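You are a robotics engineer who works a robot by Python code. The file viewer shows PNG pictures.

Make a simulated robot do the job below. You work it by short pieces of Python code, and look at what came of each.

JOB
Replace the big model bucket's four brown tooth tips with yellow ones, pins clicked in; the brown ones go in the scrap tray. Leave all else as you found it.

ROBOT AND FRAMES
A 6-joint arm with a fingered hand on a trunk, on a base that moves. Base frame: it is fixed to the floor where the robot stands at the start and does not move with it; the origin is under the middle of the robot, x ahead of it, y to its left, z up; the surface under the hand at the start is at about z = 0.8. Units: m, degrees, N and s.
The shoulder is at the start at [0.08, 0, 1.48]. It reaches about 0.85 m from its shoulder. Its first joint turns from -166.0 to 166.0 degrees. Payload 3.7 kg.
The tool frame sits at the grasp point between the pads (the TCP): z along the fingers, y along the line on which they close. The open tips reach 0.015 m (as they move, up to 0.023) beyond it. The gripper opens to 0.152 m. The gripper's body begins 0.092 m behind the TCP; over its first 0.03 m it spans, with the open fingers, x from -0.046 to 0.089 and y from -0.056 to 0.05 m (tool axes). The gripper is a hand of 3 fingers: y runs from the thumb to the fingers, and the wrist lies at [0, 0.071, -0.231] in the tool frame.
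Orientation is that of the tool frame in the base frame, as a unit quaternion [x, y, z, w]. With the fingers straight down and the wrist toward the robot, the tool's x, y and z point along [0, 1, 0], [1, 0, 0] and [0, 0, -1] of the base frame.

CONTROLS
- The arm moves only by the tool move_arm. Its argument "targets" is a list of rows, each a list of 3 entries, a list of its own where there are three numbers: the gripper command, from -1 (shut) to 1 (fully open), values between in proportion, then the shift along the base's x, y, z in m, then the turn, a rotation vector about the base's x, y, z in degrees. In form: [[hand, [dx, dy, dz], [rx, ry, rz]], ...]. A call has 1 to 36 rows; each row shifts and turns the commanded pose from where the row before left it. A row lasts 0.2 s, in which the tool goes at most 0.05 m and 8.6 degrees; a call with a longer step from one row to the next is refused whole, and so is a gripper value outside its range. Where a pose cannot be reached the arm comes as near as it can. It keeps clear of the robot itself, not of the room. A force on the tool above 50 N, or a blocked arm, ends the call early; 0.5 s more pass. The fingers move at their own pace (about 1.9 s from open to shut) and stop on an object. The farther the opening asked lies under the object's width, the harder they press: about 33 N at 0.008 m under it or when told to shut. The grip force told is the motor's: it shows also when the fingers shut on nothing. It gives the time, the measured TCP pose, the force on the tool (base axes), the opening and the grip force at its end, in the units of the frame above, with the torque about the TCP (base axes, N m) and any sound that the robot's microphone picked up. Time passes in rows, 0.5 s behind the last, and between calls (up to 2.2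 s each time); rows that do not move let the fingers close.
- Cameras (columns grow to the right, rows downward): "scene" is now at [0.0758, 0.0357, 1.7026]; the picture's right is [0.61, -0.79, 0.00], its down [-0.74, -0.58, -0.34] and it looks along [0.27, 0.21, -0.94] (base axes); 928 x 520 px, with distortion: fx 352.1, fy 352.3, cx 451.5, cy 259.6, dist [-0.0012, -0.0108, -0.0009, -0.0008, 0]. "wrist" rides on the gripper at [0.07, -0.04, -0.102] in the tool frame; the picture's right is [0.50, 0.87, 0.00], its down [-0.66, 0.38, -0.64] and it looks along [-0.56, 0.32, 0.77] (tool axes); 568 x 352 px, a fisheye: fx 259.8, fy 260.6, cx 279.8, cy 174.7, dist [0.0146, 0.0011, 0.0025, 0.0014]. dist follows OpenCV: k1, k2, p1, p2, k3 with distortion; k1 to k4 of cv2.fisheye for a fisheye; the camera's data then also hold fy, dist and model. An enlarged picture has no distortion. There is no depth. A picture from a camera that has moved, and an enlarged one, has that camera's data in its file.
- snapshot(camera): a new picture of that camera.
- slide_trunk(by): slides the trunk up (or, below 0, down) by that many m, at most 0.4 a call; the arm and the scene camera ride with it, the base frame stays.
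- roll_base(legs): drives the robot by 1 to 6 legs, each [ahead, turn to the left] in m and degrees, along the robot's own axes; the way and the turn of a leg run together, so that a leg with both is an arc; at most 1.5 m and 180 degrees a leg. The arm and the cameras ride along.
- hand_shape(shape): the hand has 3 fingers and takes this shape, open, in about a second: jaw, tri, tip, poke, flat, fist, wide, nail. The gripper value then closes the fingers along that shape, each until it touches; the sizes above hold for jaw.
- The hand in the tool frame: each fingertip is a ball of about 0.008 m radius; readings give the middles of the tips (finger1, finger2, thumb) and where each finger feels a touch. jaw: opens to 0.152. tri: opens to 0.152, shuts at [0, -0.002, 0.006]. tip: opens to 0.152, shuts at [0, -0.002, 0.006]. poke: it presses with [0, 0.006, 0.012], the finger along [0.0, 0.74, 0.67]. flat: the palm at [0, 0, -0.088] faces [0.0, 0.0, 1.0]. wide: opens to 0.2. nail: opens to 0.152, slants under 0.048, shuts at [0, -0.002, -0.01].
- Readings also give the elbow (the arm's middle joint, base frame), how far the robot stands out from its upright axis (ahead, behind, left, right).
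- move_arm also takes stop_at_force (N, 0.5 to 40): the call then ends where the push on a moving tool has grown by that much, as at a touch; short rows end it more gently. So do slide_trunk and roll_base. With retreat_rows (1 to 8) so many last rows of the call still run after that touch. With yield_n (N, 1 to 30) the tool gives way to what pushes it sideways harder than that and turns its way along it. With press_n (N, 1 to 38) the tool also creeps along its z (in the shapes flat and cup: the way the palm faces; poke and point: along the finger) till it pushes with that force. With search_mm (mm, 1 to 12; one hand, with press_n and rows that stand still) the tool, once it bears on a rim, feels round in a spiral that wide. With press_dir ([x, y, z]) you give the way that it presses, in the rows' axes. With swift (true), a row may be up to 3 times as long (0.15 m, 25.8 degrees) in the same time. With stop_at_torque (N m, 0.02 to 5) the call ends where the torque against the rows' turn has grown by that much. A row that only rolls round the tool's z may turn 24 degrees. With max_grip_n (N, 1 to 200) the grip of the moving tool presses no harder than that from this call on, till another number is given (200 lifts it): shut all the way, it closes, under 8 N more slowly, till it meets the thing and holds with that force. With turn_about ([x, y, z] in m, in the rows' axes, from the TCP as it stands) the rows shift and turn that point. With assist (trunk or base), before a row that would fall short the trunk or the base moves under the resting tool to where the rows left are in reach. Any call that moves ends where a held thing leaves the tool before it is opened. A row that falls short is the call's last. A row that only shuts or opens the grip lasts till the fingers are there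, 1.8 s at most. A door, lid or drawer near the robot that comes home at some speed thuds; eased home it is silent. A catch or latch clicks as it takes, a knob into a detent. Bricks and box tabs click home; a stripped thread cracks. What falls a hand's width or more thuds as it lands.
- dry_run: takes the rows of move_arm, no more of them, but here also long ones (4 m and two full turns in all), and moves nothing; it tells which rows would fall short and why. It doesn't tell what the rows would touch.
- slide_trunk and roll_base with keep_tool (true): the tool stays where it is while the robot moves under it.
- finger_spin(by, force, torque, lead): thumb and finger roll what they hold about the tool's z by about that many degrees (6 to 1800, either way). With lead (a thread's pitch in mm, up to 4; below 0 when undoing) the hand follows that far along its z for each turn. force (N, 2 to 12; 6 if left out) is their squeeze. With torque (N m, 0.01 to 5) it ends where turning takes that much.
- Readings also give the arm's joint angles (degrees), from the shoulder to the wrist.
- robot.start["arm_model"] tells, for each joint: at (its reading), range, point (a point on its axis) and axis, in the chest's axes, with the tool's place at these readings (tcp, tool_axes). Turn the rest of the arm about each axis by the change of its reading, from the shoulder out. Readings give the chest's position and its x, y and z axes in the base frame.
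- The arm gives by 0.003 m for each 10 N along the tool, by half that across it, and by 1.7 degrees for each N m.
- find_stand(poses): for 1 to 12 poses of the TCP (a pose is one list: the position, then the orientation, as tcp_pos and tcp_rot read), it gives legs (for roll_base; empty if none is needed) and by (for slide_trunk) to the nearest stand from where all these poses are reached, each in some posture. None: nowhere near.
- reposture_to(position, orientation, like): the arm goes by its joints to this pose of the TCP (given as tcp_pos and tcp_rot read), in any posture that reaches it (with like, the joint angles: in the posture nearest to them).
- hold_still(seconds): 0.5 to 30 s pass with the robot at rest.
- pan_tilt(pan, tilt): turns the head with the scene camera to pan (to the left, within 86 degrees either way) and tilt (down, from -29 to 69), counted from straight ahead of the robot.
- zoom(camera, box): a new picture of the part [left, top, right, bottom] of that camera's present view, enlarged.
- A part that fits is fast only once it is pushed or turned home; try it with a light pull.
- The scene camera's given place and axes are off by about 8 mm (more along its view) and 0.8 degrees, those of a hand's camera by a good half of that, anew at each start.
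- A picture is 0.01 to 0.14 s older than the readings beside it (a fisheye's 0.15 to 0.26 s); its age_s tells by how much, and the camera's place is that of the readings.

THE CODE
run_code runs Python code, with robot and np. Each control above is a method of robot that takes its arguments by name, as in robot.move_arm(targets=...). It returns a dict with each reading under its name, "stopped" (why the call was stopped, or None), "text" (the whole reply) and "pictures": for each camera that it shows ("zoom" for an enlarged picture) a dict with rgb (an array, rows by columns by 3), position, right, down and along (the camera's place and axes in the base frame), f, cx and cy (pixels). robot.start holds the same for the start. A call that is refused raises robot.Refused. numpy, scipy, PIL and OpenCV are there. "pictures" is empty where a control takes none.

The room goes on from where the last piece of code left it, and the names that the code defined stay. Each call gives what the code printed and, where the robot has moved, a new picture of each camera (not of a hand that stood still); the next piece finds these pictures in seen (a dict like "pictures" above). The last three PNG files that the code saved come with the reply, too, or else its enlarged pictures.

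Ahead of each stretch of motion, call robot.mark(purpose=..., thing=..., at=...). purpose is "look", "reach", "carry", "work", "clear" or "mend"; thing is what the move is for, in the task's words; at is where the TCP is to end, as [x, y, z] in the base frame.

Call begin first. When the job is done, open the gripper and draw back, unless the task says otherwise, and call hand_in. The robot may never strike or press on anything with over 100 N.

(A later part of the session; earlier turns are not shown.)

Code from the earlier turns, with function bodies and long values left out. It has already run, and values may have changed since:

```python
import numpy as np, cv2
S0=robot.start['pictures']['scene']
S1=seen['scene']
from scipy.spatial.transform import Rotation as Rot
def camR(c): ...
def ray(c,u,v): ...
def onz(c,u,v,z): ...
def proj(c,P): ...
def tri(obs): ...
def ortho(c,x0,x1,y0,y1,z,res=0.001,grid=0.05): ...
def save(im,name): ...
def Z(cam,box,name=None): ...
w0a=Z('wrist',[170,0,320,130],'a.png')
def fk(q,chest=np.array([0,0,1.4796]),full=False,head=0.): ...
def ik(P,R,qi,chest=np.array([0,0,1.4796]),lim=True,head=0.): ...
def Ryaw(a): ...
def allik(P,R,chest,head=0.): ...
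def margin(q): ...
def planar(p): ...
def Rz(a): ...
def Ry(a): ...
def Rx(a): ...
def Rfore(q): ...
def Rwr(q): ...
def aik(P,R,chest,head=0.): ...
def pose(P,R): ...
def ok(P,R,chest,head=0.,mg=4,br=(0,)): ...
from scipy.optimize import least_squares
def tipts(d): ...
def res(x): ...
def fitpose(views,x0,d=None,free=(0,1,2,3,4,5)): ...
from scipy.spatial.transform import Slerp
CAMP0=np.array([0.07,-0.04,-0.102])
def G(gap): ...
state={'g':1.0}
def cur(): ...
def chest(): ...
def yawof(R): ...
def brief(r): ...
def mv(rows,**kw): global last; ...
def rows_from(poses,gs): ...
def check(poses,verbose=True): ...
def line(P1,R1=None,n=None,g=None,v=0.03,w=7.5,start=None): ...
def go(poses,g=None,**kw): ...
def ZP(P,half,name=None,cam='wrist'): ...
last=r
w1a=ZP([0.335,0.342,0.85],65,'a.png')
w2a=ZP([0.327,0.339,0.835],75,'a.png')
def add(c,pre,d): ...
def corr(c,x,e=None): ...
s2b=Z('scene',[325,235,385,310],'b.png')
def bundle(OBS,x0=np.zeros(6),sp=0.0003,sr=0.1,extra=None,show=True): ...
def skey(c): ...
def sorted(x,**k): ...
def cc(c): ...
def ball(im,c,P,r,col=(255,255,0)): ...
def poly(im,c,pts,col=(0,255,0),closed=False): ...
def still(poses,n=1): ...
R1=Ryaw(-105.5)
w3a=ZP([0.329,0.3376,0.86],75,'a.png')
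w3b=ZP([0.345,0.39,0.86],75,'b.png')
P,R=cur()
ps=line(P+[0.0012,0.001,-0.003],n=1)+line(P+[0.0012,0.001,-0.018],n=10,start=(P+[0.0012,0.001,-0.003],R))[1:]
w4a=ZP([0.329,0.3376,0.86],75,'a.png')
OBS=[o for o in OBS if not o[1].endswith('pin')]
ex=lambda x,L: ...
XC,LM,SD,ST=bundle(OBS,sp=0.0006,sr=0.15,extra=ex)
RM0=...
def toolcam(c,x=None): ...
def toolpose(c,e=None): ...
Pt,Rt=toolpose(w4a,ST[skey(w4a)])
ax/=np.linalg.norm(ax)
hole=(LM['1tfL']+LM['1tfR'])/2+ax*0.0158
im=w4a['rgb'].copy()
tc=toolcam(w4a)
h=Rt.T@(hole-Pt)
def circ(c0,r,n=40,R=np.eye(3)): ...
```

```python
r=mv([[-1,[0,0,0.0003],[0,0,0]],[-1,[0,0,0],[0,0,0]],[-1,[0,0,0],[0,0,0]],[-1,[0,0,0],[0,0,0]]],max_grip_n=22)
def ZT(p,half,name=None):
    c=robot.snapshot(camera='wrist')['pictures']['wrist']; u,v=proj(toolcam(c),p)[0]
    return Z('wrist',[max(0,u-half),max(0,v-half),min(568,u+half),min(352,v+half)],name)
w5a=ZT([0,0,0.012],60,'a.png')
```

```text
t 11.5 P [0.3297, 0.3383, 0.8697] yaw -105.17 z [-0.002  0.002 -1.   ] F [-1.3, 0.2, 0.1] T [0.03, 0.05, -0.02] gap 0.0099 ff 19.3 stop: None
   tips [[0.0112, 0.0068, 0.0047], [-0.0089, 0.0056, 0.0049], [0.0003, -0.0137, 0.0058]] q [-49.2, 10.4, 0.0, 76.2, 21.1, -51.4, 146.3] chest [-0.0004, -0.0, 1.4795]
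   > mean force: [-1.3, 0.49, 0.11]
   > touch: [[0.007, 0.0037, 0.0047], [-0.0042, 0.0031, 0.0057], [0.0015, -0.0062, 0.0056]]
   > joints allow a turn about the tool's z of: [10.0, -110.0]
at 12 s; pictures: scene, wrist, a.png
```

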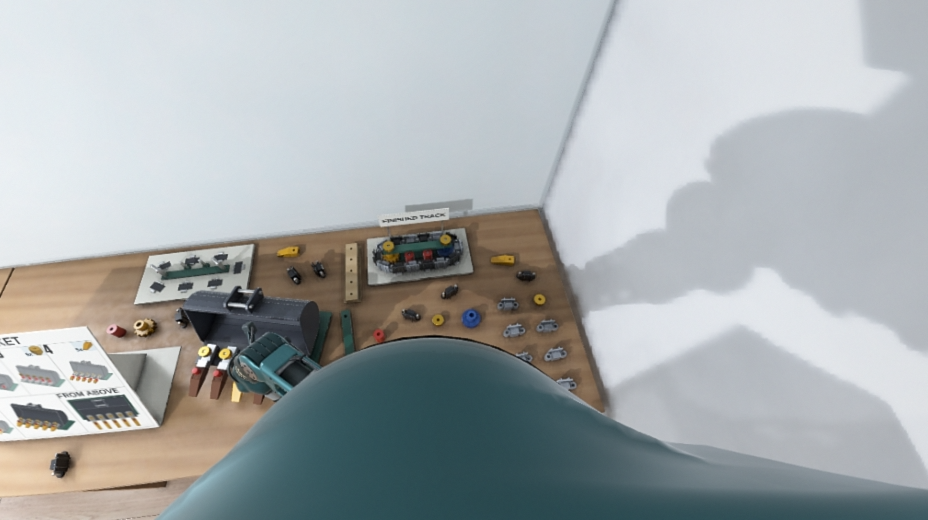

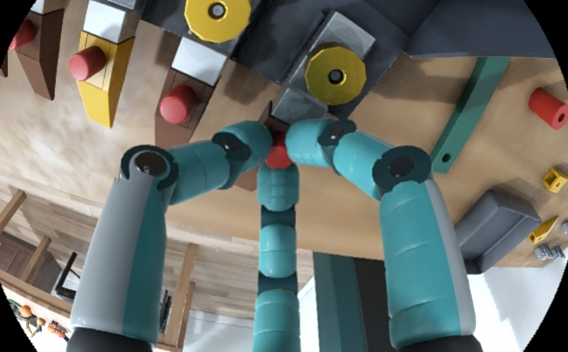

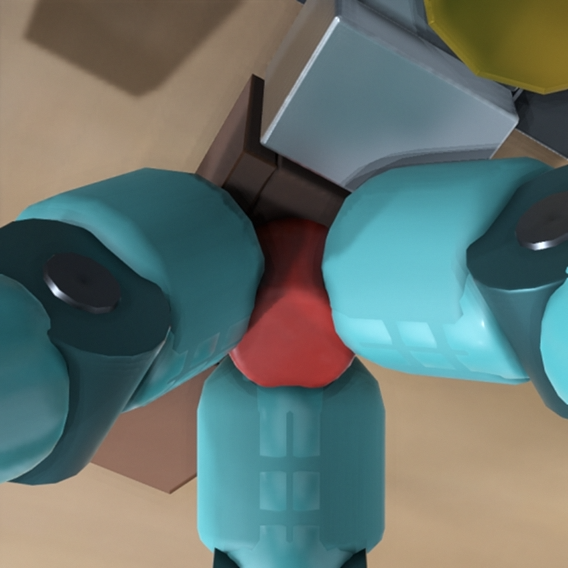

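```python
robot.mark(purpose='work',thing='pull the pin of the first brown tooth tip',at=[0.330,0.338,0.905])
rows=[[-1,[0,0,d],[0,0,0]] for d in (0.001,0.002,0.002,0.003,0.004,0.005,0.005,0.005,0.005,0.003,0)]
r=mv(rows,stop_at_force=25)
w6a=ZT([0,0,0.02],60,'a.png')
```

```text
t 14.5 P [0.3302, 0.338, 0.9036] yaw -105.06 z [-0.004  0.001 -1.   ] F [0.4, -0.2, -0.1] T [0.02, 0.0, 0.01] gap 0.0099 ff 22.1 stop: None
   tips [[0.0112, 0.0068, 0.0047], [-0.0078, 0.005, 0.0052], [0.0003, -0.0118, 0.0056]] q [-49.2, 9.8, 0.0, 84.7, 19.1, -59.0, 149.7] chest [-0.0001, -0.0003, 1.4796]
   > touch: [[0.0077, 0.0028, 0.0056], [-0.0041, 0.002, 0.0049], [0.0015, -0.008, 0.0058]]
   > joints allow a turn about the tool's z of: [10.0, -330.0]
   > heard: pop
at 15 s; pictures: scene, wrist, a.png
```

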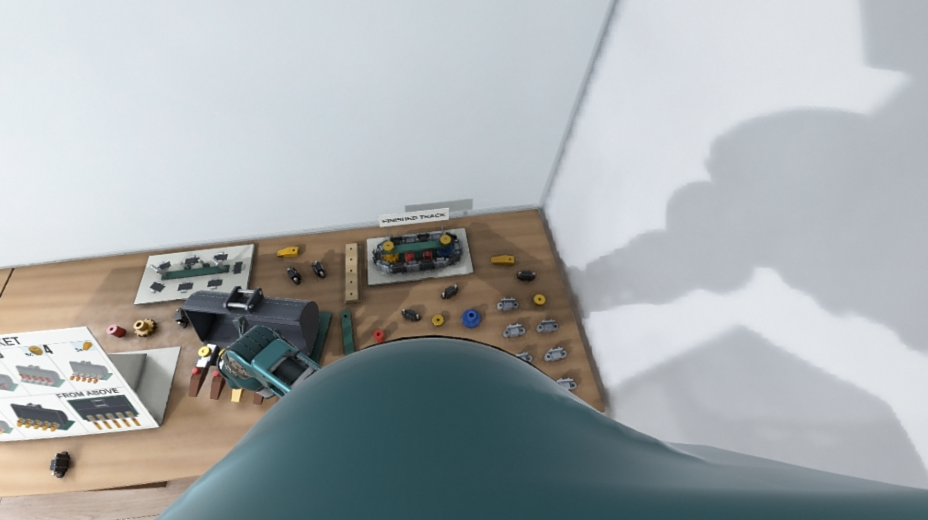

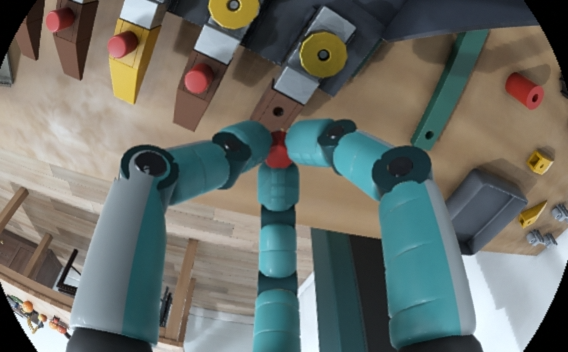

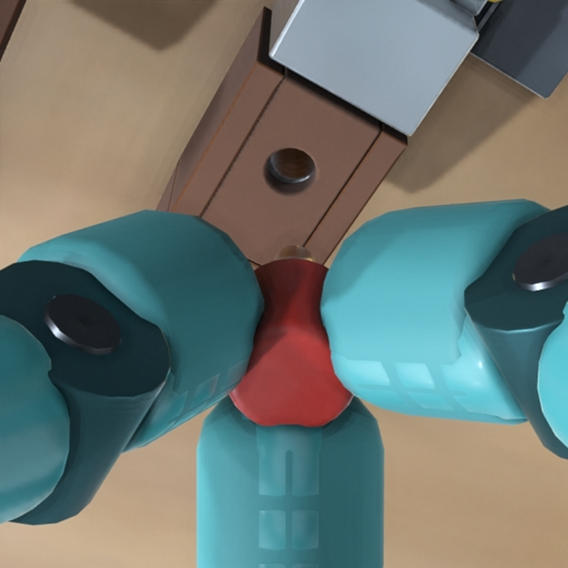

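```python
w6b=ZT([0.001,0,0.018],30,'a.png'); print(w6b['f'],w6b['cx'],w6b['cy'])
Pt,Rt=toolpose(w6a); print(Pt,last['tcp_pos'])
tc=toolcam(w6a); print(proj(tc,Rt.T@(hole-Pt)))
for z in (0.825,0.83,0.835):
    print(z,[onz(cc(s2b),u,v,z)[:2].round(4).tolist() for u,v in [(438,407),(438,325),(438,245),(438,169),(438,94)]])
c=cc(s2b); ZT0=0.807
pb=onz(c,409,470,ZT0+0.002); o,d=ray(c,397,453); t=np.dot(pb[:2]-o[:2],d[:2])/np.dot(d[:2],d[:2]); print('rack corner',pb,o+d*t)
pb=onz(c,488,461,ZT0+0.002); o,d=ray(c,479,444); t=np.dot(pb[:2]-o[:2],d[:2])/np.dot(d[:2],d[:2]); print('rack corner',pb,o+d*t)
s6=Z('scene',[170,275,345,375],'b.png')
```

```text
2118.9 296.2 576.1
[0.3296 0.3386 0.9044] [0.3302, 0.338, 0.9036]
[[291.9766 178.6069]]
0.825 [[0.5451, 0.1839], [0.5815, 0.1827], [0.6184, 0.1815], [0.6547, 0.1803], [0.6919, 0.1791]]
0.83 [[0.5426, 0.1828], [0.5788, 0.1816], [0.6155, 0.1804], [0.6516, 0.1792], [0.6886, 0.178]]
0.835 [[0.5401, 0.1817], [0.5761, 0.1805], [0.6126, 0.1793], [0.6485, 0.1781], [0.6852, 0.1769]]
rack corner [0.5275 0.1997 0.809 ] [0.5273 0.2    0.8263]
rack corner [0.526  0.1687 0.809 ] [0.5261 0.1686 0.8255]
at 15 s; pictures: a.png, b.png
```

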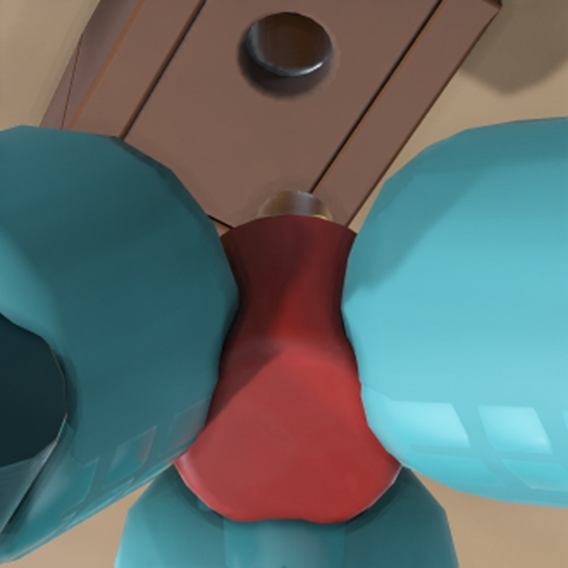

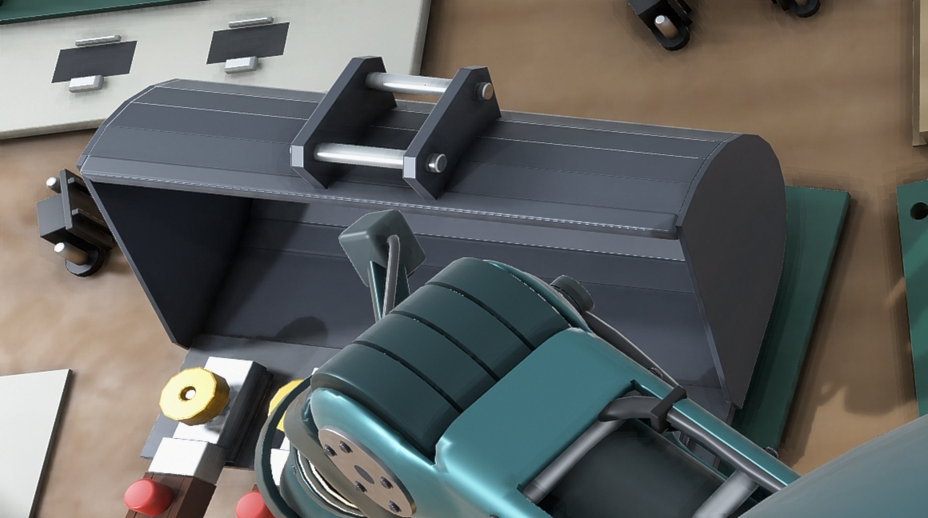

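```python
c=cc(s6); p0=LM['1lip']; nrm=np.array([0.270,0.963,0])
for uv in [(677,237),(745,135),(787,200),(728,420)]:
    o,d=ray(c,*uv); print('side plate',o+d*np.dot(p0-o,nrm)/np.dot(d,nrm))
from scipy.interpolate import CubicSpline,PchipInterpolator
def path(wps,Rs=None,v=0.04,w=7.5,n=None,ease=True,start=None,rk=None):
    """smooth path from the present pose through waypoints; Rs: end orientation or one per waypoint"""
    P0,R0=cur() if start is None else start
    pts=np.array([P0]+[np.array(p,float) for p in wps]); seg=np.linalg.norm(np.diff(pts,axis=0),axis=1)
    if Rs is None: Rs=R0
    if isinstance(Rs,np.ndarray):
        u=np.r_[0,np.cumsum(seg)]/seg.sum() if rk is None else np.r_[0,rk]
        rv=Rot.from_matrix(Rs@R0.T).as_rotvec(); Rs=[Rot.from_rotvec(rv*t).as_matrix()@R0 for t in u[1:]]
    rots=Rot.from_matrix([R0]+list(Rs)); ang=np.degrees((rots[1:]*rots[:-1].inv()).magnitude())
    s=np.r_[0,np.cumsum(np.maximum(np.maximum(seg/v,ang/w),1e-3))]
    f=PchipInterpolator(s,pts) if len(pts)>2 else (lambda t: pts[0]+np.outer(np.atleast_1d(t)/s[-1],pts[1]-pts[0]))
    sl=Slerp(s,rots)
    nn=n or int(np.ceil(s[-1]))+(2 if ease else 0)
    while True:
        wt=np.ones(nn)
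        if ease and nn>=4: wt[0]=wt[-1]=0.35; wt[1]=wt[-2]=0.8
        t=np.clip(np.r_[0,np.cumsum(wt)]/wt.sum()*s[-1],0,s[-1])
        P=f(t); Rr=sl(t)
        if np.linalg.norm(np.diff(P,axis=0),axis=1).max()<=0.049 and np.degrees((Rr[1:]*Rr[:-1].inv()).magnitude()).max()<=8.5: break
        nn+=1
    return [(P[i],Rr[i].as_matrix()) for i in range(nn+1)]
RK1=np.array([0.5445,0.1837,0.826])
ps=path([[0.345,0.29,0.925],[0.42,0.19,0.935],[0.52,0.18,0.915],RK1+[0,0,0.047]],R1); check(ps); print(len(ps))
print(np.array([p for p,r in ps]))
print(robot.dry_run(targets=rows_from(ps,[-1]*len(ps)))['text'])
```

```text
side plate [0.4356 0.2758 0.9495]
side plate [0.4959 0.2589 0.9167]
side plate [0.4899 0.2606 0.8494]
side plate [0.3858 0.2898 0.8406]
q min [-49.   4.  37.  19. -78. 101.] max [-15.  35.  98.  42. -57. 150.] max step [ 7.  7. 15.  3.  8.  7.] margin 22.4
12
[[0.3302 0.338  0.9036]
 [0.3327 0.3268 0.9097]
 [0.3404 0.3016 0.9218]
 [0.354  0.2698 0.928 ]
 [0.3732 0.2343 0.9318]
 [0.3966 0.2042 0.9343]
 [0.4227 0.1894 0.935 ]
 [0.4578 0.1842 0.9317]
 [0.4966 0.1809 0.9237]
 [0.5248 0.1801 0.9114]
 [0.5396 0.1822 0.8864]
 [0.5445 0.1837 0.873 ]]
every row is in reach
fingertips at the last pose, as now bent (base frame): [[0.554, 0.174, 0.869], [0.536, 0.181, 0.869], [0.548, 0.195, 0.868]]
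at 15 s; pictures: scene, wrist
```

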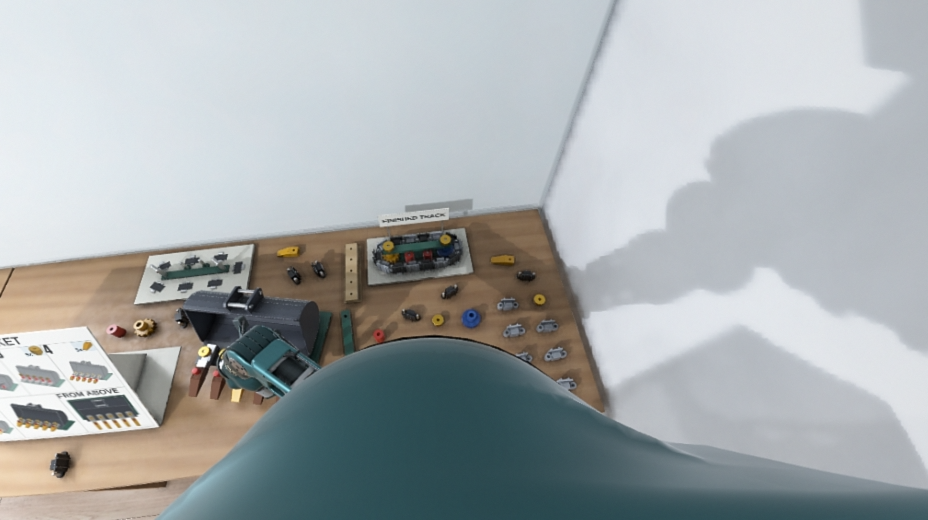

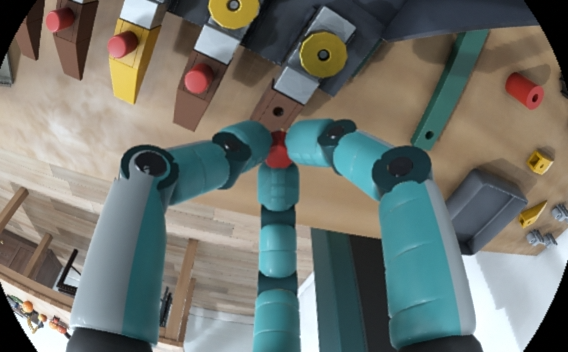

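```python
from scipy.spatial import cKDTree
tcw=toolcam(seen['wrist'])
for n,uv in dict(dist=(229,147),mid=(148,163),base=(115,335)).items():
    o,d=ray(tcw,*uv); print(n,o+d*((0.010 if n!='base' else 0.0)-o[0])/d[0])
AXB=np.array([np.cos(np.radians(-15.6)),np.sin(np.radians(-15.6)),0]); LTB=np.array([-AXB[1],AXB[0],0])
c=cc(s6)
for uv in [(82,175),(176,79),(172,341)]:
    for z in (0.9495,0.9167,0.8406): print(uv,z,((onz(c,*uv,z)-p0)@np.array([AXB,LTB]).T).round(3),end='; ')
    print()
for uv in [(411,148),(465,66),(488,68),(430,199)]:
    o,d=ray(c,*uv); q=o+d*np.dot(p0+LTB*0.105-o,LTB)/np.dot(d,LTB); print('bracket',q,(q-p0)@AXB)
c0=corr(S0,ST[skey(s6)])
for nm,uv in dict(botR=(332,187),topR=(344,90),topL=(232,4),botL=(240,118)).items():
    print(nm,[onz(c0,*uv,z).round(3).tolist() for z in (0.807,1.0,1.05)])
c1=cc(dict(S1,cam='scene'))
for nm,uv in dict(botR=(160,427),topR=(87,327)).items():
    print(nm,[onz(c1,*uv,z).round(3).tolist() for z in (0.807,1.0,1.05)])
```

```text
dist [ 0.01   -0.0259 -0.0193]
mid [ 0.01   -0.0484 -0.0432]
base [ 0.     -0.0404 -0.0888]
(82, 175) 0.9495 [0.099 0.272]; (82, 175) 0.9167 [0.109 0.3  ]; (82, 175) 0.8406 [0.134 0.364]; 
(176, 79) 0.9495 [0.148 0.252]; (176, 79) 0.9167 [0.161 0.279]; (176, 79) 0.8406 [0.19  0.341]; 
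(172, 341) 0.9495 [0.031 0.198]; (172, 341) 0.9167 [0.038 0.223]; (172, 341) 0.8406 [0.056 0.28 ]; 
bracket [0.4778 0.3731 0.99  ] 0.11137204604082959
bracket [0.5211 0.3611 0.977 ] 0.15627244923813058
bracket [0.5277 0.3592 0.9604] 0.16317492919492677
bracket [0.4655 0.3766 0.9636] 0.0985937291584646
botR [[0.299, 0.641, 0.807], [0.251, 0.509, 1.0], [0.238, 0.475, 1.05]]
topR [[0.583, 0.865, 0.807], [0.473, 0.685, 1.0], [0.444, 0.638, 1.05]]
topL [[0.628, 1.476, 0.807], [0.508, 1.163, 1.0], [0.477, 1.081, 1.05]]
botL [[0.301, 1.044, 0.807], [0.252, 0.825, 1.0], [0.239, 0.768, 1.05]]
botR [[0.288, 0.638, 0.807], [0.248, 0.498, 1.0], [0.238, 0.462, 1.05]]
topR [[0.576, 0.89, 0.807], [0.474, 0.696, 1.0], [0.448, 0.646, 1.05]]
at 15 s; pictures: none, as the robot has not moved
```

```python
def build_obst():
    pts=[]; prof=np.array([(0.045,0.836),(0.097,0.95),(0.13,0.94),(0.16,0.917),(0.168,0.885),(0.155,0.848),(0.12,0.836)])
    base=np.array([p0[0],p0[1],0.])
    def W(s,l,z): return base+AXB*s+LTB*l+[0,0,z]
    for (a,b) in zip(prof[1:-1],prof[2:]):
        for t in np.linspace(0,1,9):
            s,z=a+(b-a)*t
            for l in np.arange(0,0.28,0.005): pts.append(W(s,l,z))
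    for l in (0,0.278):
        for z in np.arange(0.81,0.95,0.004):
            for s in np.arange(0.045+max(0,z-0.836)*0.456,0.165 if z<0.917 else 0.16-(z-0.917)*1.9,0.004): pts.append(W(s,l,z))
    for l in np.arange(0.10,0.18,0.005):
        for s in np.arange(0.098,0.17,0.005):
            for z in (0.96,0.975,0.992): pts.append(W(s,l,z))
    for z in np.arange(0.807,1.055,0.005):
        for y in np.arange(0.64,0.9,0.005): pts.append([0.295+0.62*(z-0.807),y,z])
    for x in np.arange(0.57,0.70,0.005):
        for y in np.arange(-0.14,0.125,0.005): pts.append([x,y,0.85 if x<0.63 else 0.88])
    for y in np.arange(-0.12,0.10,0.005):
        for z in np.arange(0.88,0.93,0.005): pts.append([0.735,y,z])
    for y in np.arange(-0.4,0.9,0.01):
        for z in np.arange(0.81,1.3,0.01): pts.append([0.772+0.02*y,y,z])
    for q in ([0.4147,0.1172,0.838],[0.4234,-0.1215,0.842]): pts.append(q)
    for k in range(5):
        for s,z in ((0.0,0.868),(0.046,0.866)):
            pts.append(np.array([0.3298,0.3381,z])+LTB*0.0526*k+AXB*s) if s>0 else None
    return np.array(pts,float)
OB=build_obst(); OBT=cKDTree(OB)
def handpts(r):
    S=[]
    for a in (30,150,270):
        u=np.array([np.cos(np.radians(a)),np.sin(np.radians(a)),0]); k=min(1,(r-0.012)/0.036)
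        j=[(r,0.005),(r+0.014,-0.0195),(r+0.036-0.009*k,-0.043-0.01*k),(0.04,-0.092)]
        for (r0,z0),(r1,z1),rad in zip(j[:-1],j[1:],(0.011,0.012,0.014)):
            for t in np.linspace(0,1,4): S.append(np.r_[u*(r0+(r1-r0)*t)+[0,0,z0+(z1-z0)*t],rad])
    S+=[[0.074,-0.042,-0.108,0.024],[0.06,-0.03,-0.13,0.02],[0,0,-0.125,0.052],[0,0.03,-0.18,0.05],[0,0.071,-0.231,0.06]]
    return np.array(S)
def clear(poses,r=0.013,cst=None):
    H=handpts(r); best=(9,); c,h=chest() if cst is None else cst
    for i,(p,R) in enumerate(poses):
        S=np.c_[H[:,:3]@R.T+p,H[:,3]]
        s=aik(p,R,c,h)
        if s:
            _,_,pts,_=fk(s[0],c,True,h)
            S=np.vstack([S]+[np.r_[pts[2]+(pts[4]-pts[2])*t,0.065] for t in np.linspace(0,1,5)]+[np.r_[pts[1]+(pts[2]-pts[1])*t,0.065] for t in (0.4,0.7)])
        d,j=OBT.query(S[:,:3]); d=d-S[:,3]; k=d.argmin()
        if d[k]<best[0]: best=(round(d[k],4),i,int(k),S[k,:3].round(3),OB[j[k]].round(3))
    print('clearance',best); return best[0]
if clear(ps)>0.008:
    robot.mark(purpose='carry',thing='red pin, to the pin block',at=list(RK1+[0,0,0.016]))
    go(still(ps,1))
    w7a=ZT([0,0,0.035],70,'a.png'); w7b=ZT([0.001,0,0.025],30,'b.png')
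```

```text
clearance (np.float64(0.0313), 5, 32, array([0.41 , 0.251, 0.978]), array([0.436, 0.276, 0.95 ]))
t 17.4 P [0.5444, 0.182, 0.8753] yaw -105.40 z [-0.    -0.002 -1.   ] F [0.4, 0.5, -0.9] T [-0.02, 0.0, 0.01] gap 0.0099 ff 21.5 stop: None
   tips [[0.0112, 0.0068, 0.0047], [-0.0078, 0.005, 0.0052], [0.0003, -0.0118, 0.0056]] q [-14.5, 34.4, 0.0, 38.0, 41.2, -57.4, 101.7] chest [-0.0004, -0.0005, 1.4796]
   > touch: [[0.0082, 0.0032, 0.0053], [-0.0042, 0.0021, 0.0049], [0.0014, -0.0076, 0.0065]]
   > joints allow a turn about the tool's z of: [40.0, -10.0]
at 17 s; pictures: scene, wrist, a.png, b.png
```

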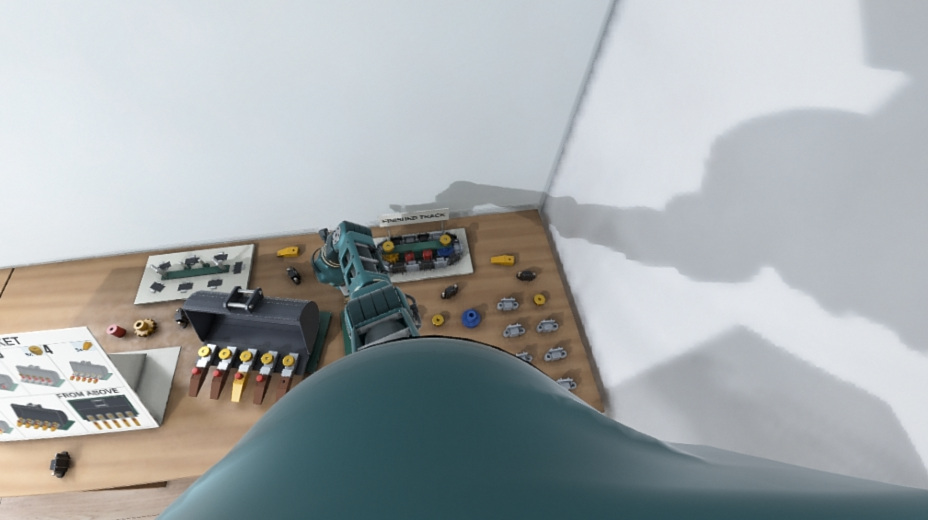

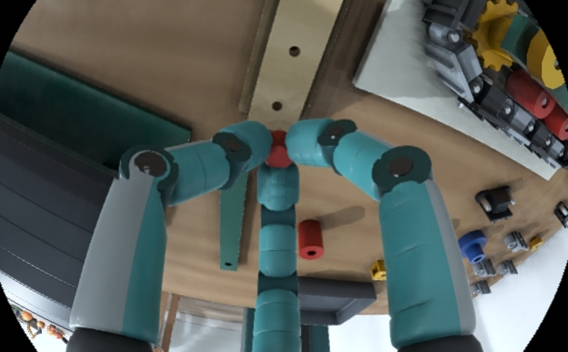

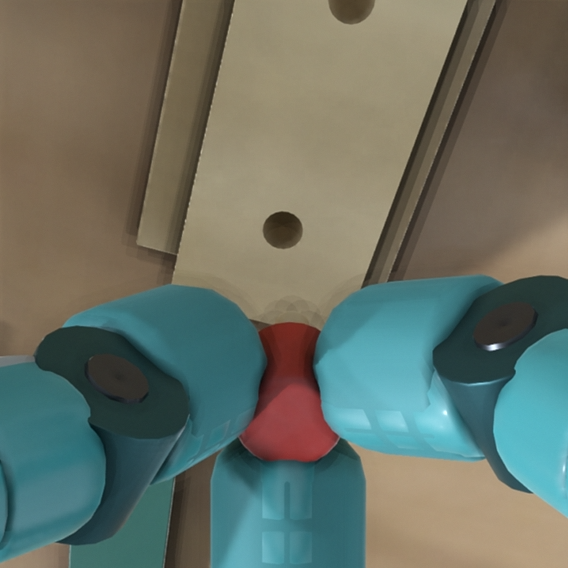

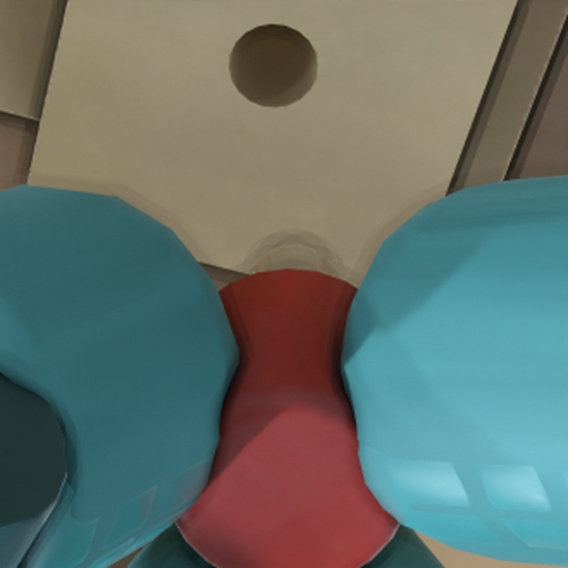

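```python
w7c=Z('wrist',[245,30,325,125],'a.png')
s7=Z('scene',[180,335,310,415],'b.png')
def cdist(c,pts3,uvs):
    q=proj(c,pts3); a=q[:-1]; b=q[1:]; out=[]
    cen=q.mean(0)
    for uv in np.array(uvs,float):
        t=np.clip(((uv-a)*(b-a)).sum(1)/((b-a)**2).sum(1),0,1); pr=a+(b-a)*t[:,None]; d=np.linalg.norm(pr-uv,axis=1); k=d.argmin()
        out.append(d[k]*np.sign(np.dot(uv-pr[k],pr[k]-cen)))
    return np.array(out)
def pinmodel(x):
    # x: head-bottom centre (3), tilt about tool x,y (deg), head radius, head height, shaft radius, shaft length
    Rp=Rx(x[3])@Ry(x[4]); a=Rp[:,2]; b=np.array(x[:3])
    return circ(b,x[5],90,Rp),circ(b-a*(x[6]-0.0008),x[5]-0.0001,90,Rp),circ(b+a*x[8],x[7],60,Rp),b+a*x[8]
pk=dict(bot=[(222,234),(255,219),(290,214),(325,220),(356,232)],top=[(176,464),(190,494),(230,520),(335,522),(380,497),(402,468)],sh=[(259,214),(272,197),(296,190),(320,199),(332,218)])
def fitpin(c,pk,x0,sig):
    tc=toolcam(c); x0=np.array(x0); sig=np.array(sig)
    def f(x):
        B,T,S,e=pinmodel(x); o=[cdist(tc,B,pk['bot']),cdist(tc,T,pk['top'])]
        if pk.get('sh'): o.append(cdist(tc,S,pk['sh']))
        return np.concatenate([np.concatenate(o)/1.5,(x-x0)/sig])
    s=least_squares(f,x0,x_scale=sig); x=s.x
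    B,T,S,e=pinmodel(x); im=c['rgb'].copy()
    for k in (B,T,S): poly(im,tc,k)
    print('pin',(x*[1000,1000,1000,1,1,1000,1000,1000,1000]).round(2),'end',e*1000,'rms',np.sqrt(np.mean(s.fun**2)))
    return x,e,im
x,e,im=fitpin(w6b,pk,[0,0,0.0155,0,0,0.007,0.0135,0.0028,0.012],[.002,.002,.0007,1.5,1.5,.0003,.001,.0004,.004])
save(im,'c.png')
tc=toolcam(w7b)
for z in (0.046,0.048,0.05,0.052): print(z,onz(tc,273,65,z),np.linalg.norm(onz(tc,229,65,z)-onz(tc,318,65,z)))
print(toolpose(w7b)[0])
```

```text
pin [ 1.13  0.51 15.48 -0.43  0.51  7.17 14.18  2.54 10.84] end [ 1.2263  0.5864 26.3242] rms 0.6566638222943454
0.046 [ 0.0059 -0.004   0.046 ] 0.006476752977370629
0.048 [ 0.005  -0.0036  0.048 ] 0.006566560056694233
0.05 [ 0.0042 -0.0031  0.05  ] 0.00665636713601784
0.052 [ 0.0033 -0.0027  0.052 ] 0.006746174215341443
[0.5435 0.1832 0.8749]
at 17 s; pictures: a.png, b.png, c.png
```

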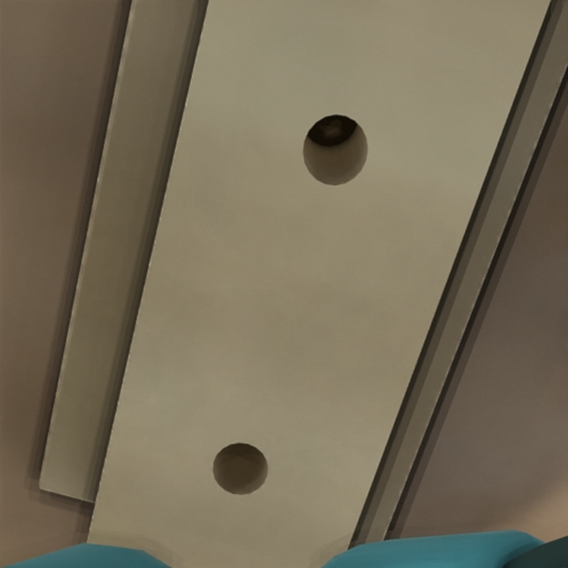

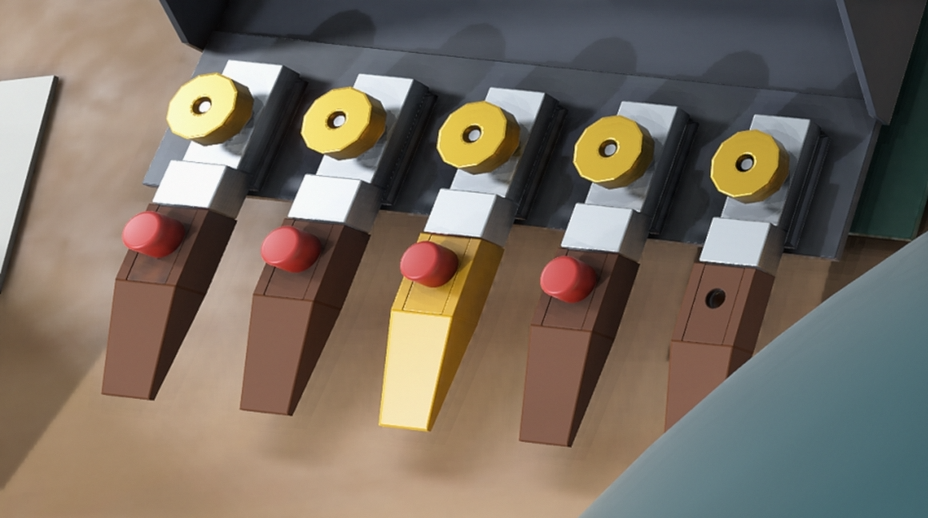

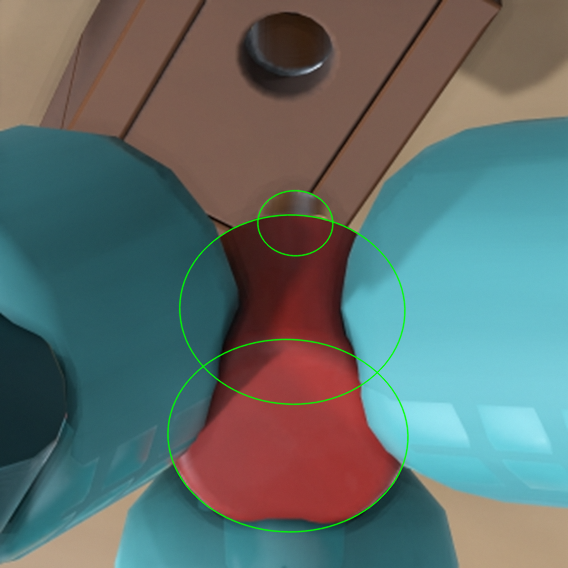

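```python
PINX=x.copy(); PINE=e.copy()
tc=toolcam(w7c)
for z in (0.046,0.048,0.05,0.052,0.054): 
    a=onz(tc,240.5,468.5,z); b=onz(tc,335.5,149.5,z); print(z,a,np.linalg.norm(a-b))
add(s7,'1',dict(nut=(746,164),adFL=(700,262),adFR=(756,266),tfL=(669,340),tfR=(731,345),lip=(838,259)))
add(s7,'2',dict(nut=(609,149),adFL=(561,246),adFR=(619,251),tfL=(529,324),tfR=(591,331)))
add(s7,'3',dict(nut=(473,135)))
add(w7c,'R',dict(h1=(240.5,468.5),h2=(335.5,149.5))); add(s2b,'R',dict(h1=(438,407),h2=(438,325)))
w7d=Z('wrist',[270,205,400,335],'a.png')
print(skey(s7),skey(s2b))
```

```text
0.046 [ 0.0058 -0.0039  0.046 ] 0.03554061127952683
0.048 [ 0.005  -0.0035  0.048 ] 0.0360334197141764
0.05 [ 0.0042 -0.003   0.05  ] 0.03652622814882598
0.052 [ 0.0033 -0.0026  0.052 ] 0.037019036583475544
0.054 [ 0.0025 -0.0021  0.054 ] 0.03751184501812512
('s', 0.49, -0.09, -0.87, 0.1, -0.01, 1.71) ('s', 0.49, -0.09, -0.87, 0.1, -0.01, 1.71)
at 17 s; pictures: a.png
```

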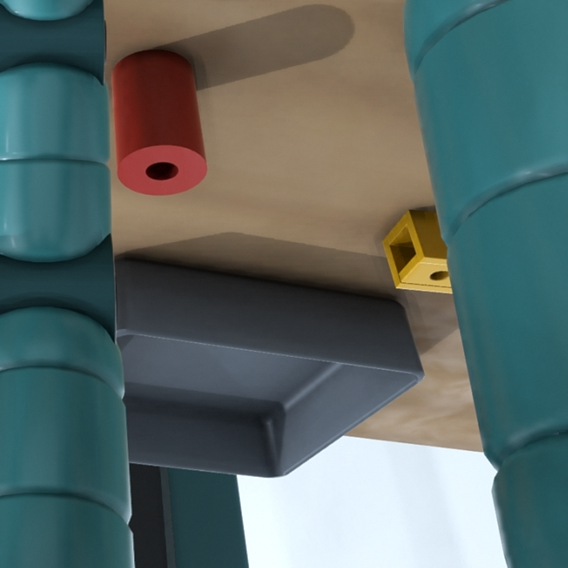

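```python
add(w7d,'',dict(red=(162,170))); add(w7d,'C',dict(brL=(383,242),brR=(409,209),trL=(396,287),trR=(424,257),hole=(439,275)))
add(w6a,'1',dict(adFL=(269,55),adFR=(409,136),adRR=(478,33),lip=(547,98)))
OBS=[o for o in OBS if not (o[1]=='CtrR' and o[0] is not w7d and False)]
XC,LM,SD,ST=bundle(OBS,x0=XC,sp=0.0005,sr=0.2,extra=ex)
for c,n,uv in OBS:
    if n in LM:
        e=proj(cc(c),LM[n])[0]-uv
        if np.abs(e).max()>2.5: print(c['id'],n,e.round(1))
for n in LM:
    if n[0] in 'RC' or n in ('red','1adFL','1adFR','1nut','2nut','3nut'): print(n,LM[n],SD[n])
Pt,Rt=toolpose(w7c,ST[skey(w7c)]); print(Pt,Rt.T@(LM['Rh1']-Pt),np.linalg.norm(LM['Rh1']-LM['Rh2']))
PINX,PINE,im=fitpin(w6b,pk,[0,0,0.0155,0,0,0.007,0.0135,0.0028,0.012],[.002,.002,.0007,1.5,1.5,.0003,.001,.0004,.004])
```

```text
mount mm [1.6631 1.3973 7.6018] deg [-0.2817 -0.2378 -0.3526] sd [0.4625 0.791  0.9557] [0.1602 0.1668 0.1662] rms 0.6909887891894743
  station ('s', 0.49, -0.09, -0.87, 0.1, -0.01, 1.71) True [2.3833 1.3378 7.0672] [ 0.0062  0.138  -0.1977]
  station (0.337, 0.395, 1.045) False [ 0.0747 -0.0207  0.4071] [-0.1363  0.0855 -0.3611]
  station (0.373, 0.414, 1.029) False [ 0.0833 -0.0014 -0.1988] [ 0.0307 -0.0798  0.0841]
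  station (0.403, 0.359, 0.995) False [-0.0983  0.1671  0.2821] [0.2025 0.2638 0.8193]
  station (0.406, 0.356, 0.987) False [-0.0827  0.6658 -0.6027] [-0.0593 -0.0867 -0.2909]
  station (0.407, 0.358, 0.972) False [ 0.7244 -0.5475 -0.4053] [-0.05   -0.0983 -0.1581]
  station (0.408, 0.359, 1.006) False [-0.6737 -0.1458  0.383 ] [-0.0449  0.0488  0.0449]
  station (0.622, 0.203, 0.977) False [-0.0255 -0.0934  0.0037] [ 0.0397 -0.0146 -0.0954]
9 2adFL [-2.6  0.1]
10 CtrL [-0.8  2.8]
24 2nut [0.6 4.3]
1adFL [0.3453 0.3451 0.8553] [0.0004 0.0004 0.001 ]
1adFR [0.3393 0.3242 0.8555] [0.0004 0.0004 0.001 ]
1nut [0.3748 0.3255 0.866 ] [0.0004 0.0004 0.0011]
2nut [0.3891 0.3757 0.8663] [0.0004 0.0004 0.0011]
3nut [0.4031 0.4258 0.8663] [0.0005 0.0006 0.0013]
CbrL [ 0.3426 -0.0005  0.8022] [0.0013 0.0014 0.0016]
CbrR [0.3656 0.0013 0.8023] [0.0013 0.0013 0.0015]
Chole [ 0.3547 -0.0107  0.82  ] [0.0013 0.0014 0.0015]
CtfL [ 0.3444 -0.0279  0.8199] [0.0014 0.0038 0.0023]
CtfR [ 0.3675 -0.0258  0.8205] [0.0014 0.0064 0.0034]
CtrL [ 0.3424 -0.0005  0.8199] [0.0013 0.0014 0.0015]
CtrR [0.3659 0.002  0.8199] [0.0013 0.0013 0.0015]
Rh1 [0.5465 0.1842 0.8212] [0.0008 0.0006 0.0016]
Rh2 [0.5835 0.1832 0.8206] [0.0007 0.0007 0.002 ]
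red [0.4152 0.1164 0.8354] [0.0009 0.0007 0.0012]
[0.5435 0.1831 0.875 ] [ 0.0026 -0.002   0.0538] 0.03701199318738329
pin [ 1.24  0.63 15.52 -0.43  0.46  7.1  14.03  2.51 10.77] end [ 1.3272  0.7085 26.2934] rms 0.6514453544427737
at 17 s; pictures: none, as the robot has not moved
```

```python
def tshift(d,n=2,g=None,rv=(0,0,0),hold=1,**kw):
    """shift by d given in the tool's axes"""
    P,R=cur(); D=R@np.array(d,float); g=state['g'] if g is None else g
    rows=[[g,[float(v) for v in D/n],[float(v)/n for v in rv]] for _ in range(n)]+[[g,[0,0,0],[0,0,0]]]*hold
    return mv(rows,**kw)
tshift([0.0013,-0.0027,0.0175],n=2,hold=2)
w8b=ZT([0.001,0,0.025],30,'b.png')
tc=toolcam(w8b); im=w8b['rgb'].copy()
poly(im,tc,circ(np.array([PINE[0],PINE[1],0.0363]),0.0034)); poly(im,tc,pinmodel(PINX)[2],(255,255,0)); save(im,'a.png')
```

```text
t 18.7 P [0.5465, 0.1848, 0.8579] yaw -105.40 z [-0.    -0.002 -1.   ] F [0.3, -0.1, 0.4] T [0.01, 0.03, -0.04] gap 0.0099 ff 22.0 stop: None
   tips [[0.0112, 0.0068, 0.0047], [-0.0078, 0.005, 0.0052], [0.0003, -0.0118, 0.0056]] q [-14.7, 41.3, 0.0, 19.4, 47.3, -48.9, 91.7] chest [-0.0001, -0.0003, 1.4796]
   > mean force: [0.17, -0.2, -0.13]
   > touch: [[0.0077, 0.0032, 0.0049], [-0.0033, 0.0017, 0.0042], [0.0006, -0.0083, 0.0054]]
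   > joints allow a turn about the tool's z of: [40.0, 0.0]
at 19 s; pictures: scene, wrist, b.png, a.png
```

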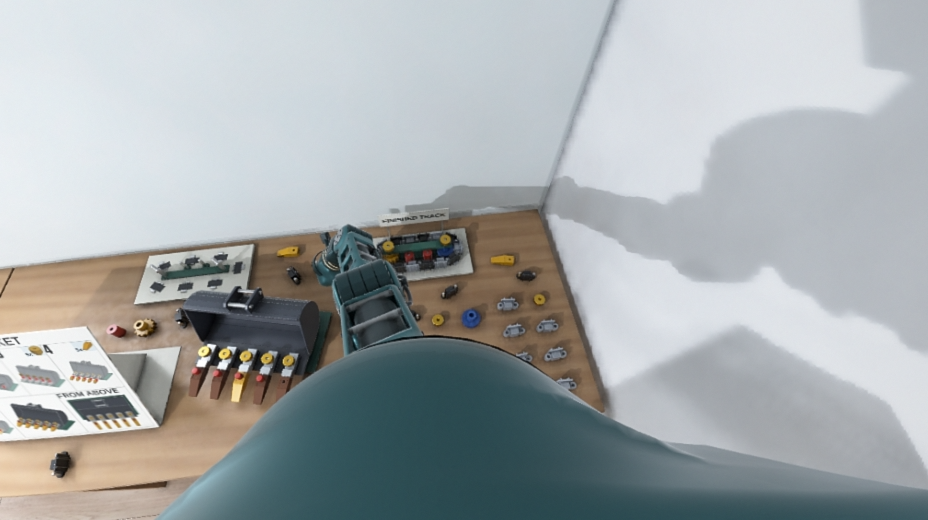

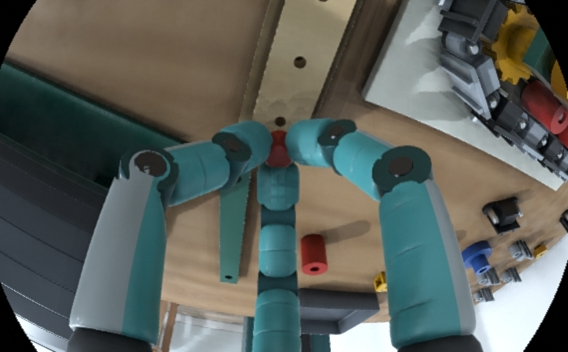

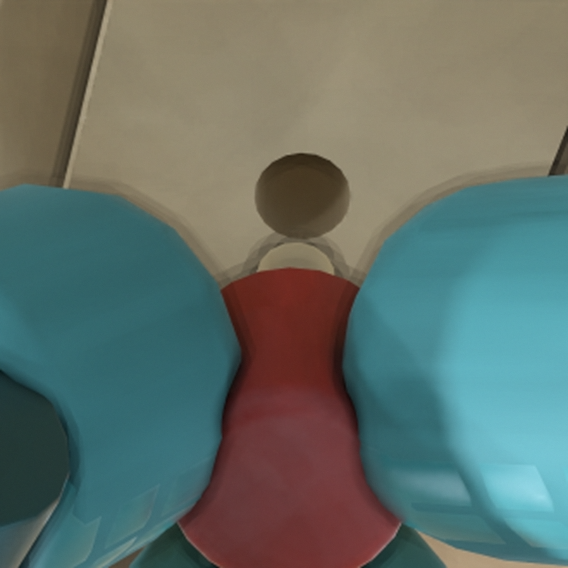

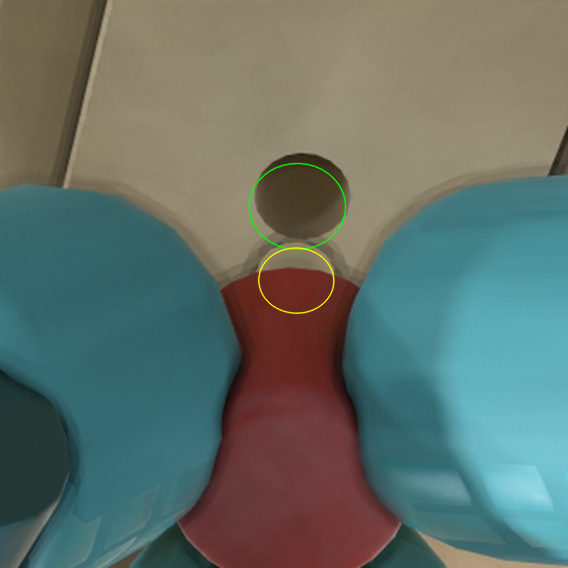

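```python
YT={'A':([0.7234,0.3456],-96.7),'B':([0.5802,-0.2825],-105.8),'C':([0.354,0.0005],94.0),'D':([0.249,-0.1178],133.7)}
ZTAB=0.802
def tooth(k): return np.array([0.3412,0.335,0.837])+LTB*0.0521*(k-1)
def gpose(P,a,th,al=0,dz=0.015):
    u=np.array([np.cos(np.radians(a)),np.sin(np.radians(a)),0]); l=np.array([-u[1],u[0],0])
    R=Rot.from_rotvec(l*np.radians(al)).as_matrix()@Ryaw(a-90+th)
    return np.array(P)-u*0.028+[0,0,dz],R
def okq(P,R,c,h=0.,mg=5):
    s=aik(P,R,c,h)
    if s and margin(s[0])>mg and s[0][2]>32: return s[0]
def rng(f):
    hs=[(h,f(h)) for h in np.arange(1.2,1.481,0.02)]; hs=[(h,q) for h,q in hs if q is not None]
    return '[%.2f-%.2f q7=%d]'%(hs[0][0],hs[-1][0],hs[len(hs)//2][1][5]) if hs else '-'
def table(bx,by,hd=0.):
    print('stand',bx,by,hd)
    for th in (0,60,120,180,240,300):
        s=' th %d: '%th
        for k in (1,2,4,5):
            P,R=gpose(tooth(k),-15.6,th)
            def f(h):
                c=np.array([bx,by,h]); q=okq(P,R,c,hd)
                return q if q is not None and okq(P-AXB*0.03+[0,0,0.02],R,c,hd) is not None else None
            s+=' T%d'%k+rng(f)
        for n,(xy,a) in YT.items():
            P,R=gpose(xy+[ZTAB],a,th); s+=' '+n+rng(lambda h: okq(P,R,np.array([bx,by,h]),hd))
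        print(s)
    print('  rack',[(y,rng(lambda h: okq(np.array([0.5465,0.184,0.836]),Ryaw(y),np.array([bx,by,h]),hd))) for y in (-165,-135,-105,-45,135)])
    print('  tray',[(y,rng(lambda h: okq(np.array([0.245,0.03,0.83]),Ryaw(y),np.array([bx,by,h]),hd))) for y in (-165,-135,-105,-45,75,135)])
table(0,0)
table(0.12,0.15); table(0.15,0.2); table(0.15,0.12); table(0.1,0.25)
```

```text
stand 0 0 0.0
 th 0:  T1[1.28-1.48 q7=156] T2[1.30-1.48 q7=157] T4[1.34-1.40 q7=159] T5[1.32-1.32 q7=160] A- B[1.26-1.36 q7=164] C- D[1.42-1.48 q7=-64]
 th 60:  T1[1.32-1.48 q7=95] T2[1.28-1.46 q7=96] T4[1.20-1.32 q7=103] T5- A- B[1.20-1.28 q7=103] C[1.44-1.48 q7=-58] D[1.26-1.48 q7=-123]
 th 120:  T1- T2- T4- T5- A- B- C[1.24-1.48 q7=-119] D[1.28-1.48 q7=148]
 th 180:  T1- T2- T4- T5- A- B- C[1.34-1.48 q7=163] D[1.34-1.48 q7=84]
 th 240:  T1[1.42-1.48 q7=-66] T2[1.38-1.42 q7=-69] T4- T5- A- B- C[1.30-1.48 q7=97] D-
 th 300:  T1[1.24-1.48 q7=-133] T2[1.20-1.48 q7=-132] T4[1.20-1.38 q7=-126] T5[1.20-1.26 q7=-124] A- B[1.20-1.32 q7=-123] C[1.48-1.48 q7=41] D-
  rack [(-165, '[1.46-1.48 q7=-164]'), (-135, '[1.20-1.46 q7=150]'), (-105, '[1.20-1.44 q7=121]'), (-45, '[1.32-1.32 q7=64]'), (135, '[1.20-1.42 q7=-108]')]
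  tray [(-165, '[1.48-1.48 q7=166]'), (-135, '[1.32-1.48 q7=119]'), (-105, '[1.32-1.48 q7=93]'), (-45, '-'), (75, '[1.48-1.48 q7=-48]'), (135, '[1.30-1.48 q7=-99]')]
stand 0.12 0.15 0.0
 th 0:  T1[1.44-1.48 q7=151] T2- T4- T5- A[1.20-1.34 q7=-143] B[1.20-1.36 q7=143] C[1.48-1.48 q7=-42] D[1.26-1.48 q7=-109]
 th 60:  T1[1.36-1.48 q7=92] T2[1.34-1.48 q7=97] T4[1.30-1.48 q7=104] T5[1.26-1.48 q7=106] A[1.20-1.34 q7=142] B[1.20-1.24 q7=87] C[1.30-1.48 q7=-97] D-
 th 120:  T1- T2- T4[1.48-1.48 q7=42] T5[1.44-1.44 q7=44] A[1.20-1.20 q7=87] B- C[1.40-1.48 q7=-165] D[1.26-1.48 q7=108]
 th 180:  T1- T2- T4- T5- A- B- C[1.26-1.48 q7=111] D[1.46-1.48 q7=48]
 th 240:  T1- T2- T4[1.46-1.48 q7=-57] T5[1.44-1.46 q7=-54] A- B[1.20-1.24 q7=-88] C[1.44-1.48 q7=55] D-
 th 300:  T1[1.32-1.48 q7=-119] T2[1.30-1.48 q7=-120] T4[1.28-1.48 q7=-122] T5[1.24-1.48 q7=-123] A[1.20-1.20 q7=-88] B[1.20-1.36 q7=-144] C- D[1.46-1.48 q7=-48]
  rack [(-165, '[1.40-1.48 q7=165]'), (-135, '[1.22-1.48 q7=134]'), (-105, '[1.30-1.48 q7=102]'), (-45, '[1.46-1.48 q7=42]'), (135, '[1.24-1.48 q7=-123]')]
  tray [(-165, '[1.40-1.48 q7=67]'), (-135, '[1.48-1.48 q7=44]'), (-105, '-'), (-45, '-'), (75, '[1.34-1.48 q7=-104]'), (135, '[1.34-1.48 q7=118]')]
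stand 0.15 0.2 0.0
 th 0:  T1- T2- T4- T5- A[1.20-1.42 q7=-147] B[1.20-1.32 q7=136] C[1.44-1.48 q7=-54] D[1.22-1.48 q7=-119]
 th 60:  T1[1.38-1.48 q7=83] T2[1.34-1.48 q7=94] T4[1.32-1.48 q7=105] T5[1.30-1.48 q7=106] A[1.20-1.42 q7=137] B- C[1.26-1.48 q7=-111] D[1.46-1.48 q7=165]
 th 120:  T1- T2- T4- T5[1.48-1.48 q7=45] A[1.22-1.30 q7=85] B- C- D[1.26-1.48 q7=104]
 th 180:  T1- T2- T4- T5- A- B- C[1.28-1.48 q7=103] D[1.44-1.48 q7=44]
 th 240:  T1- T2- T4- T5[1.48-1.48 q7=-56] A- B[1.20-1.20 q7=-92] C[1.48-1.48 q7=44] D[1.48-1.48 q7=-5]
 th 300:  T1[1.36-1.48 q7=-108] T2[1.32-1.48 q7=-115] T4[1.30-1.48 q7=-118] T5[1.28-1.48 q7=-120] A[1.20-1.32 q7=-93] B[1.20-1.34 q7=-149] C- D[1.42-1.48 q7=-56]
  rack [(-165, '[1.22-1.48 q7=157]'), (-135, '[1.24-1.48 q7=125]'), (-105, '[1.34-1.48 q7=92]'), (-45, '[1.48-1.48 q7=36]'), (135, '[1.24-1.48 q7=-130]')]
  tray [(-165, '[1.44-1.48 q7=61]'), (-135, '-'), (-105, '-'), (-45, '-'), (75, '[1.32-1.48 q7=-139]'), (135, '[1.32-1.48 q7=114]')]
stand 0.15 0.12 0.0
 th 0:  T1- T2- T4- T5- A[1.20-1.36 q7=-139] B[1.20-1.42 q7=142] C[1.48-1.48 q7=-41] D[1.26-1.48 q7=-111]
 th 60:  T1[1.32-1.48 q7=103] T2[1.32-1.48 q7=107] T4[1.28-1.48 q7=111] T5[1.24-1.48 q7=112] A[1.20-1.38 q7=146] B[1.22-1.32 q7=87] C[1.30-1.48 q7=-93] D-
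 th 120:  T1- T2- T4[1.46-1.48 q7=46] T5[1.42-1.42 q7=50] A[1.20-1.26 q7=90] B- C[1.40-1.48 q7=-164] D[1.28-1.48 q7=103]
 th 180:  T1- T2- T4- T5- A- B- C[1.28-1.48 q7=106] D[1.48-1.48 q7=44]
 th 240:  T1- T2- T4[1.46-1.48 q7=-51] T5[1.42-1.42 q7=-55] A- B[1.22-1.34 q7=-88] C[1.46-1.48 q7=50] D-
 th 300:  T1[1.34-1.48 q7=-109] T2[1.32-1.48 q7=-114] T4[1.28-1.48 q7=-117] T5[1.24-1.48 q7=-117] A[1.20-1.24 q7=-84] B[1.20-1.42 q7=-143] C- D[1.44-1.48 q7=-55]
  rack [(-165, '-'), (-135, '[1.22-1.48 q7=139]'), (-105, '[1.28-1.48 q7=109]'), (-45, '[1.46-1.48 q7=47]'), (135, '[1.26-1.48 q7=-115]')]
  tray [(-165, '[1.44-1.48 q7=50]'), (-135, '-'), (-105, '-'), (-45, '-'), (75, '[1.34-1.48 q7=-96]'), (135, '[1.34-1.48 q7=86]')]
stand 0.1 0.25 0.0
 th 0:  T1[1.36-1.48 q7=113] T2[1.36-1.48 q7=130] T4[1.28-1.48 q7=153] T5[1.34-1.48 q7=155] A[1.20-1.38 q7=-154] B- C[1.44-1.48 q7=-51] D[1.22-1.48 q7=-113]
 th 60:  T1[1.46-1.48 q7=61] T2[1.42-1.48 q7=74] T4[1.36-1.48 q7=92] T5[1.34-1.48 q7=95] A[1.20-1.36 q7=131] B- C[1.24-1.48 q7=-114] D-
 th 120:  T1- T2- T4- T5- A[1.20-1.20 q7=79] B- C- D[1.22-1.48 q7=111]
 th 180:  T1- T2- T4- T5- A- B- C[1.26-1.48 q7=108] D[1.40-1.44 q7=51]
 th 240:  T1[1.46-1.48 q7=-74] T2[1.46-1.48 q7=-72] T4[1.48-1.48 q7=-69] T5[1.46-1.48 q7=-66] A- B- C[1.44-1.48 q7=49] D-
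 th 300:  T1[1.36-1.48 q7=-138] T2[1.34-1.48 q7=-131] T4[1.28-1.48 q7=-132] T5[1.26-1.48 q7=-130] A[1.20-1.28 q7=-96] B- C[1.48-1.48 q7=-1] D[1.40-1.44 q7=-53]
  rack [(-165, '[1.20-1.48 q7=150]'), (-135, '[1.24-1.48 q7=119]'), (-105, '[1.34-1.48 q7=86]'), (-45, '[1.46-1.48 q7=27]'), (135, '[1.20-1.48 q7=-140]')]
  tray [(-165, '[1.38-1.48 q7=77]'), (-135, '[1.48-1.48 q7=50]'), (-105, '-'), (-45, '-'), (75, '[1.28-1.48 q7=-133]'), (135, '[1.28-1.48 q7=137]')]
at 19 s; pictures: none, as the robot has not moved
```

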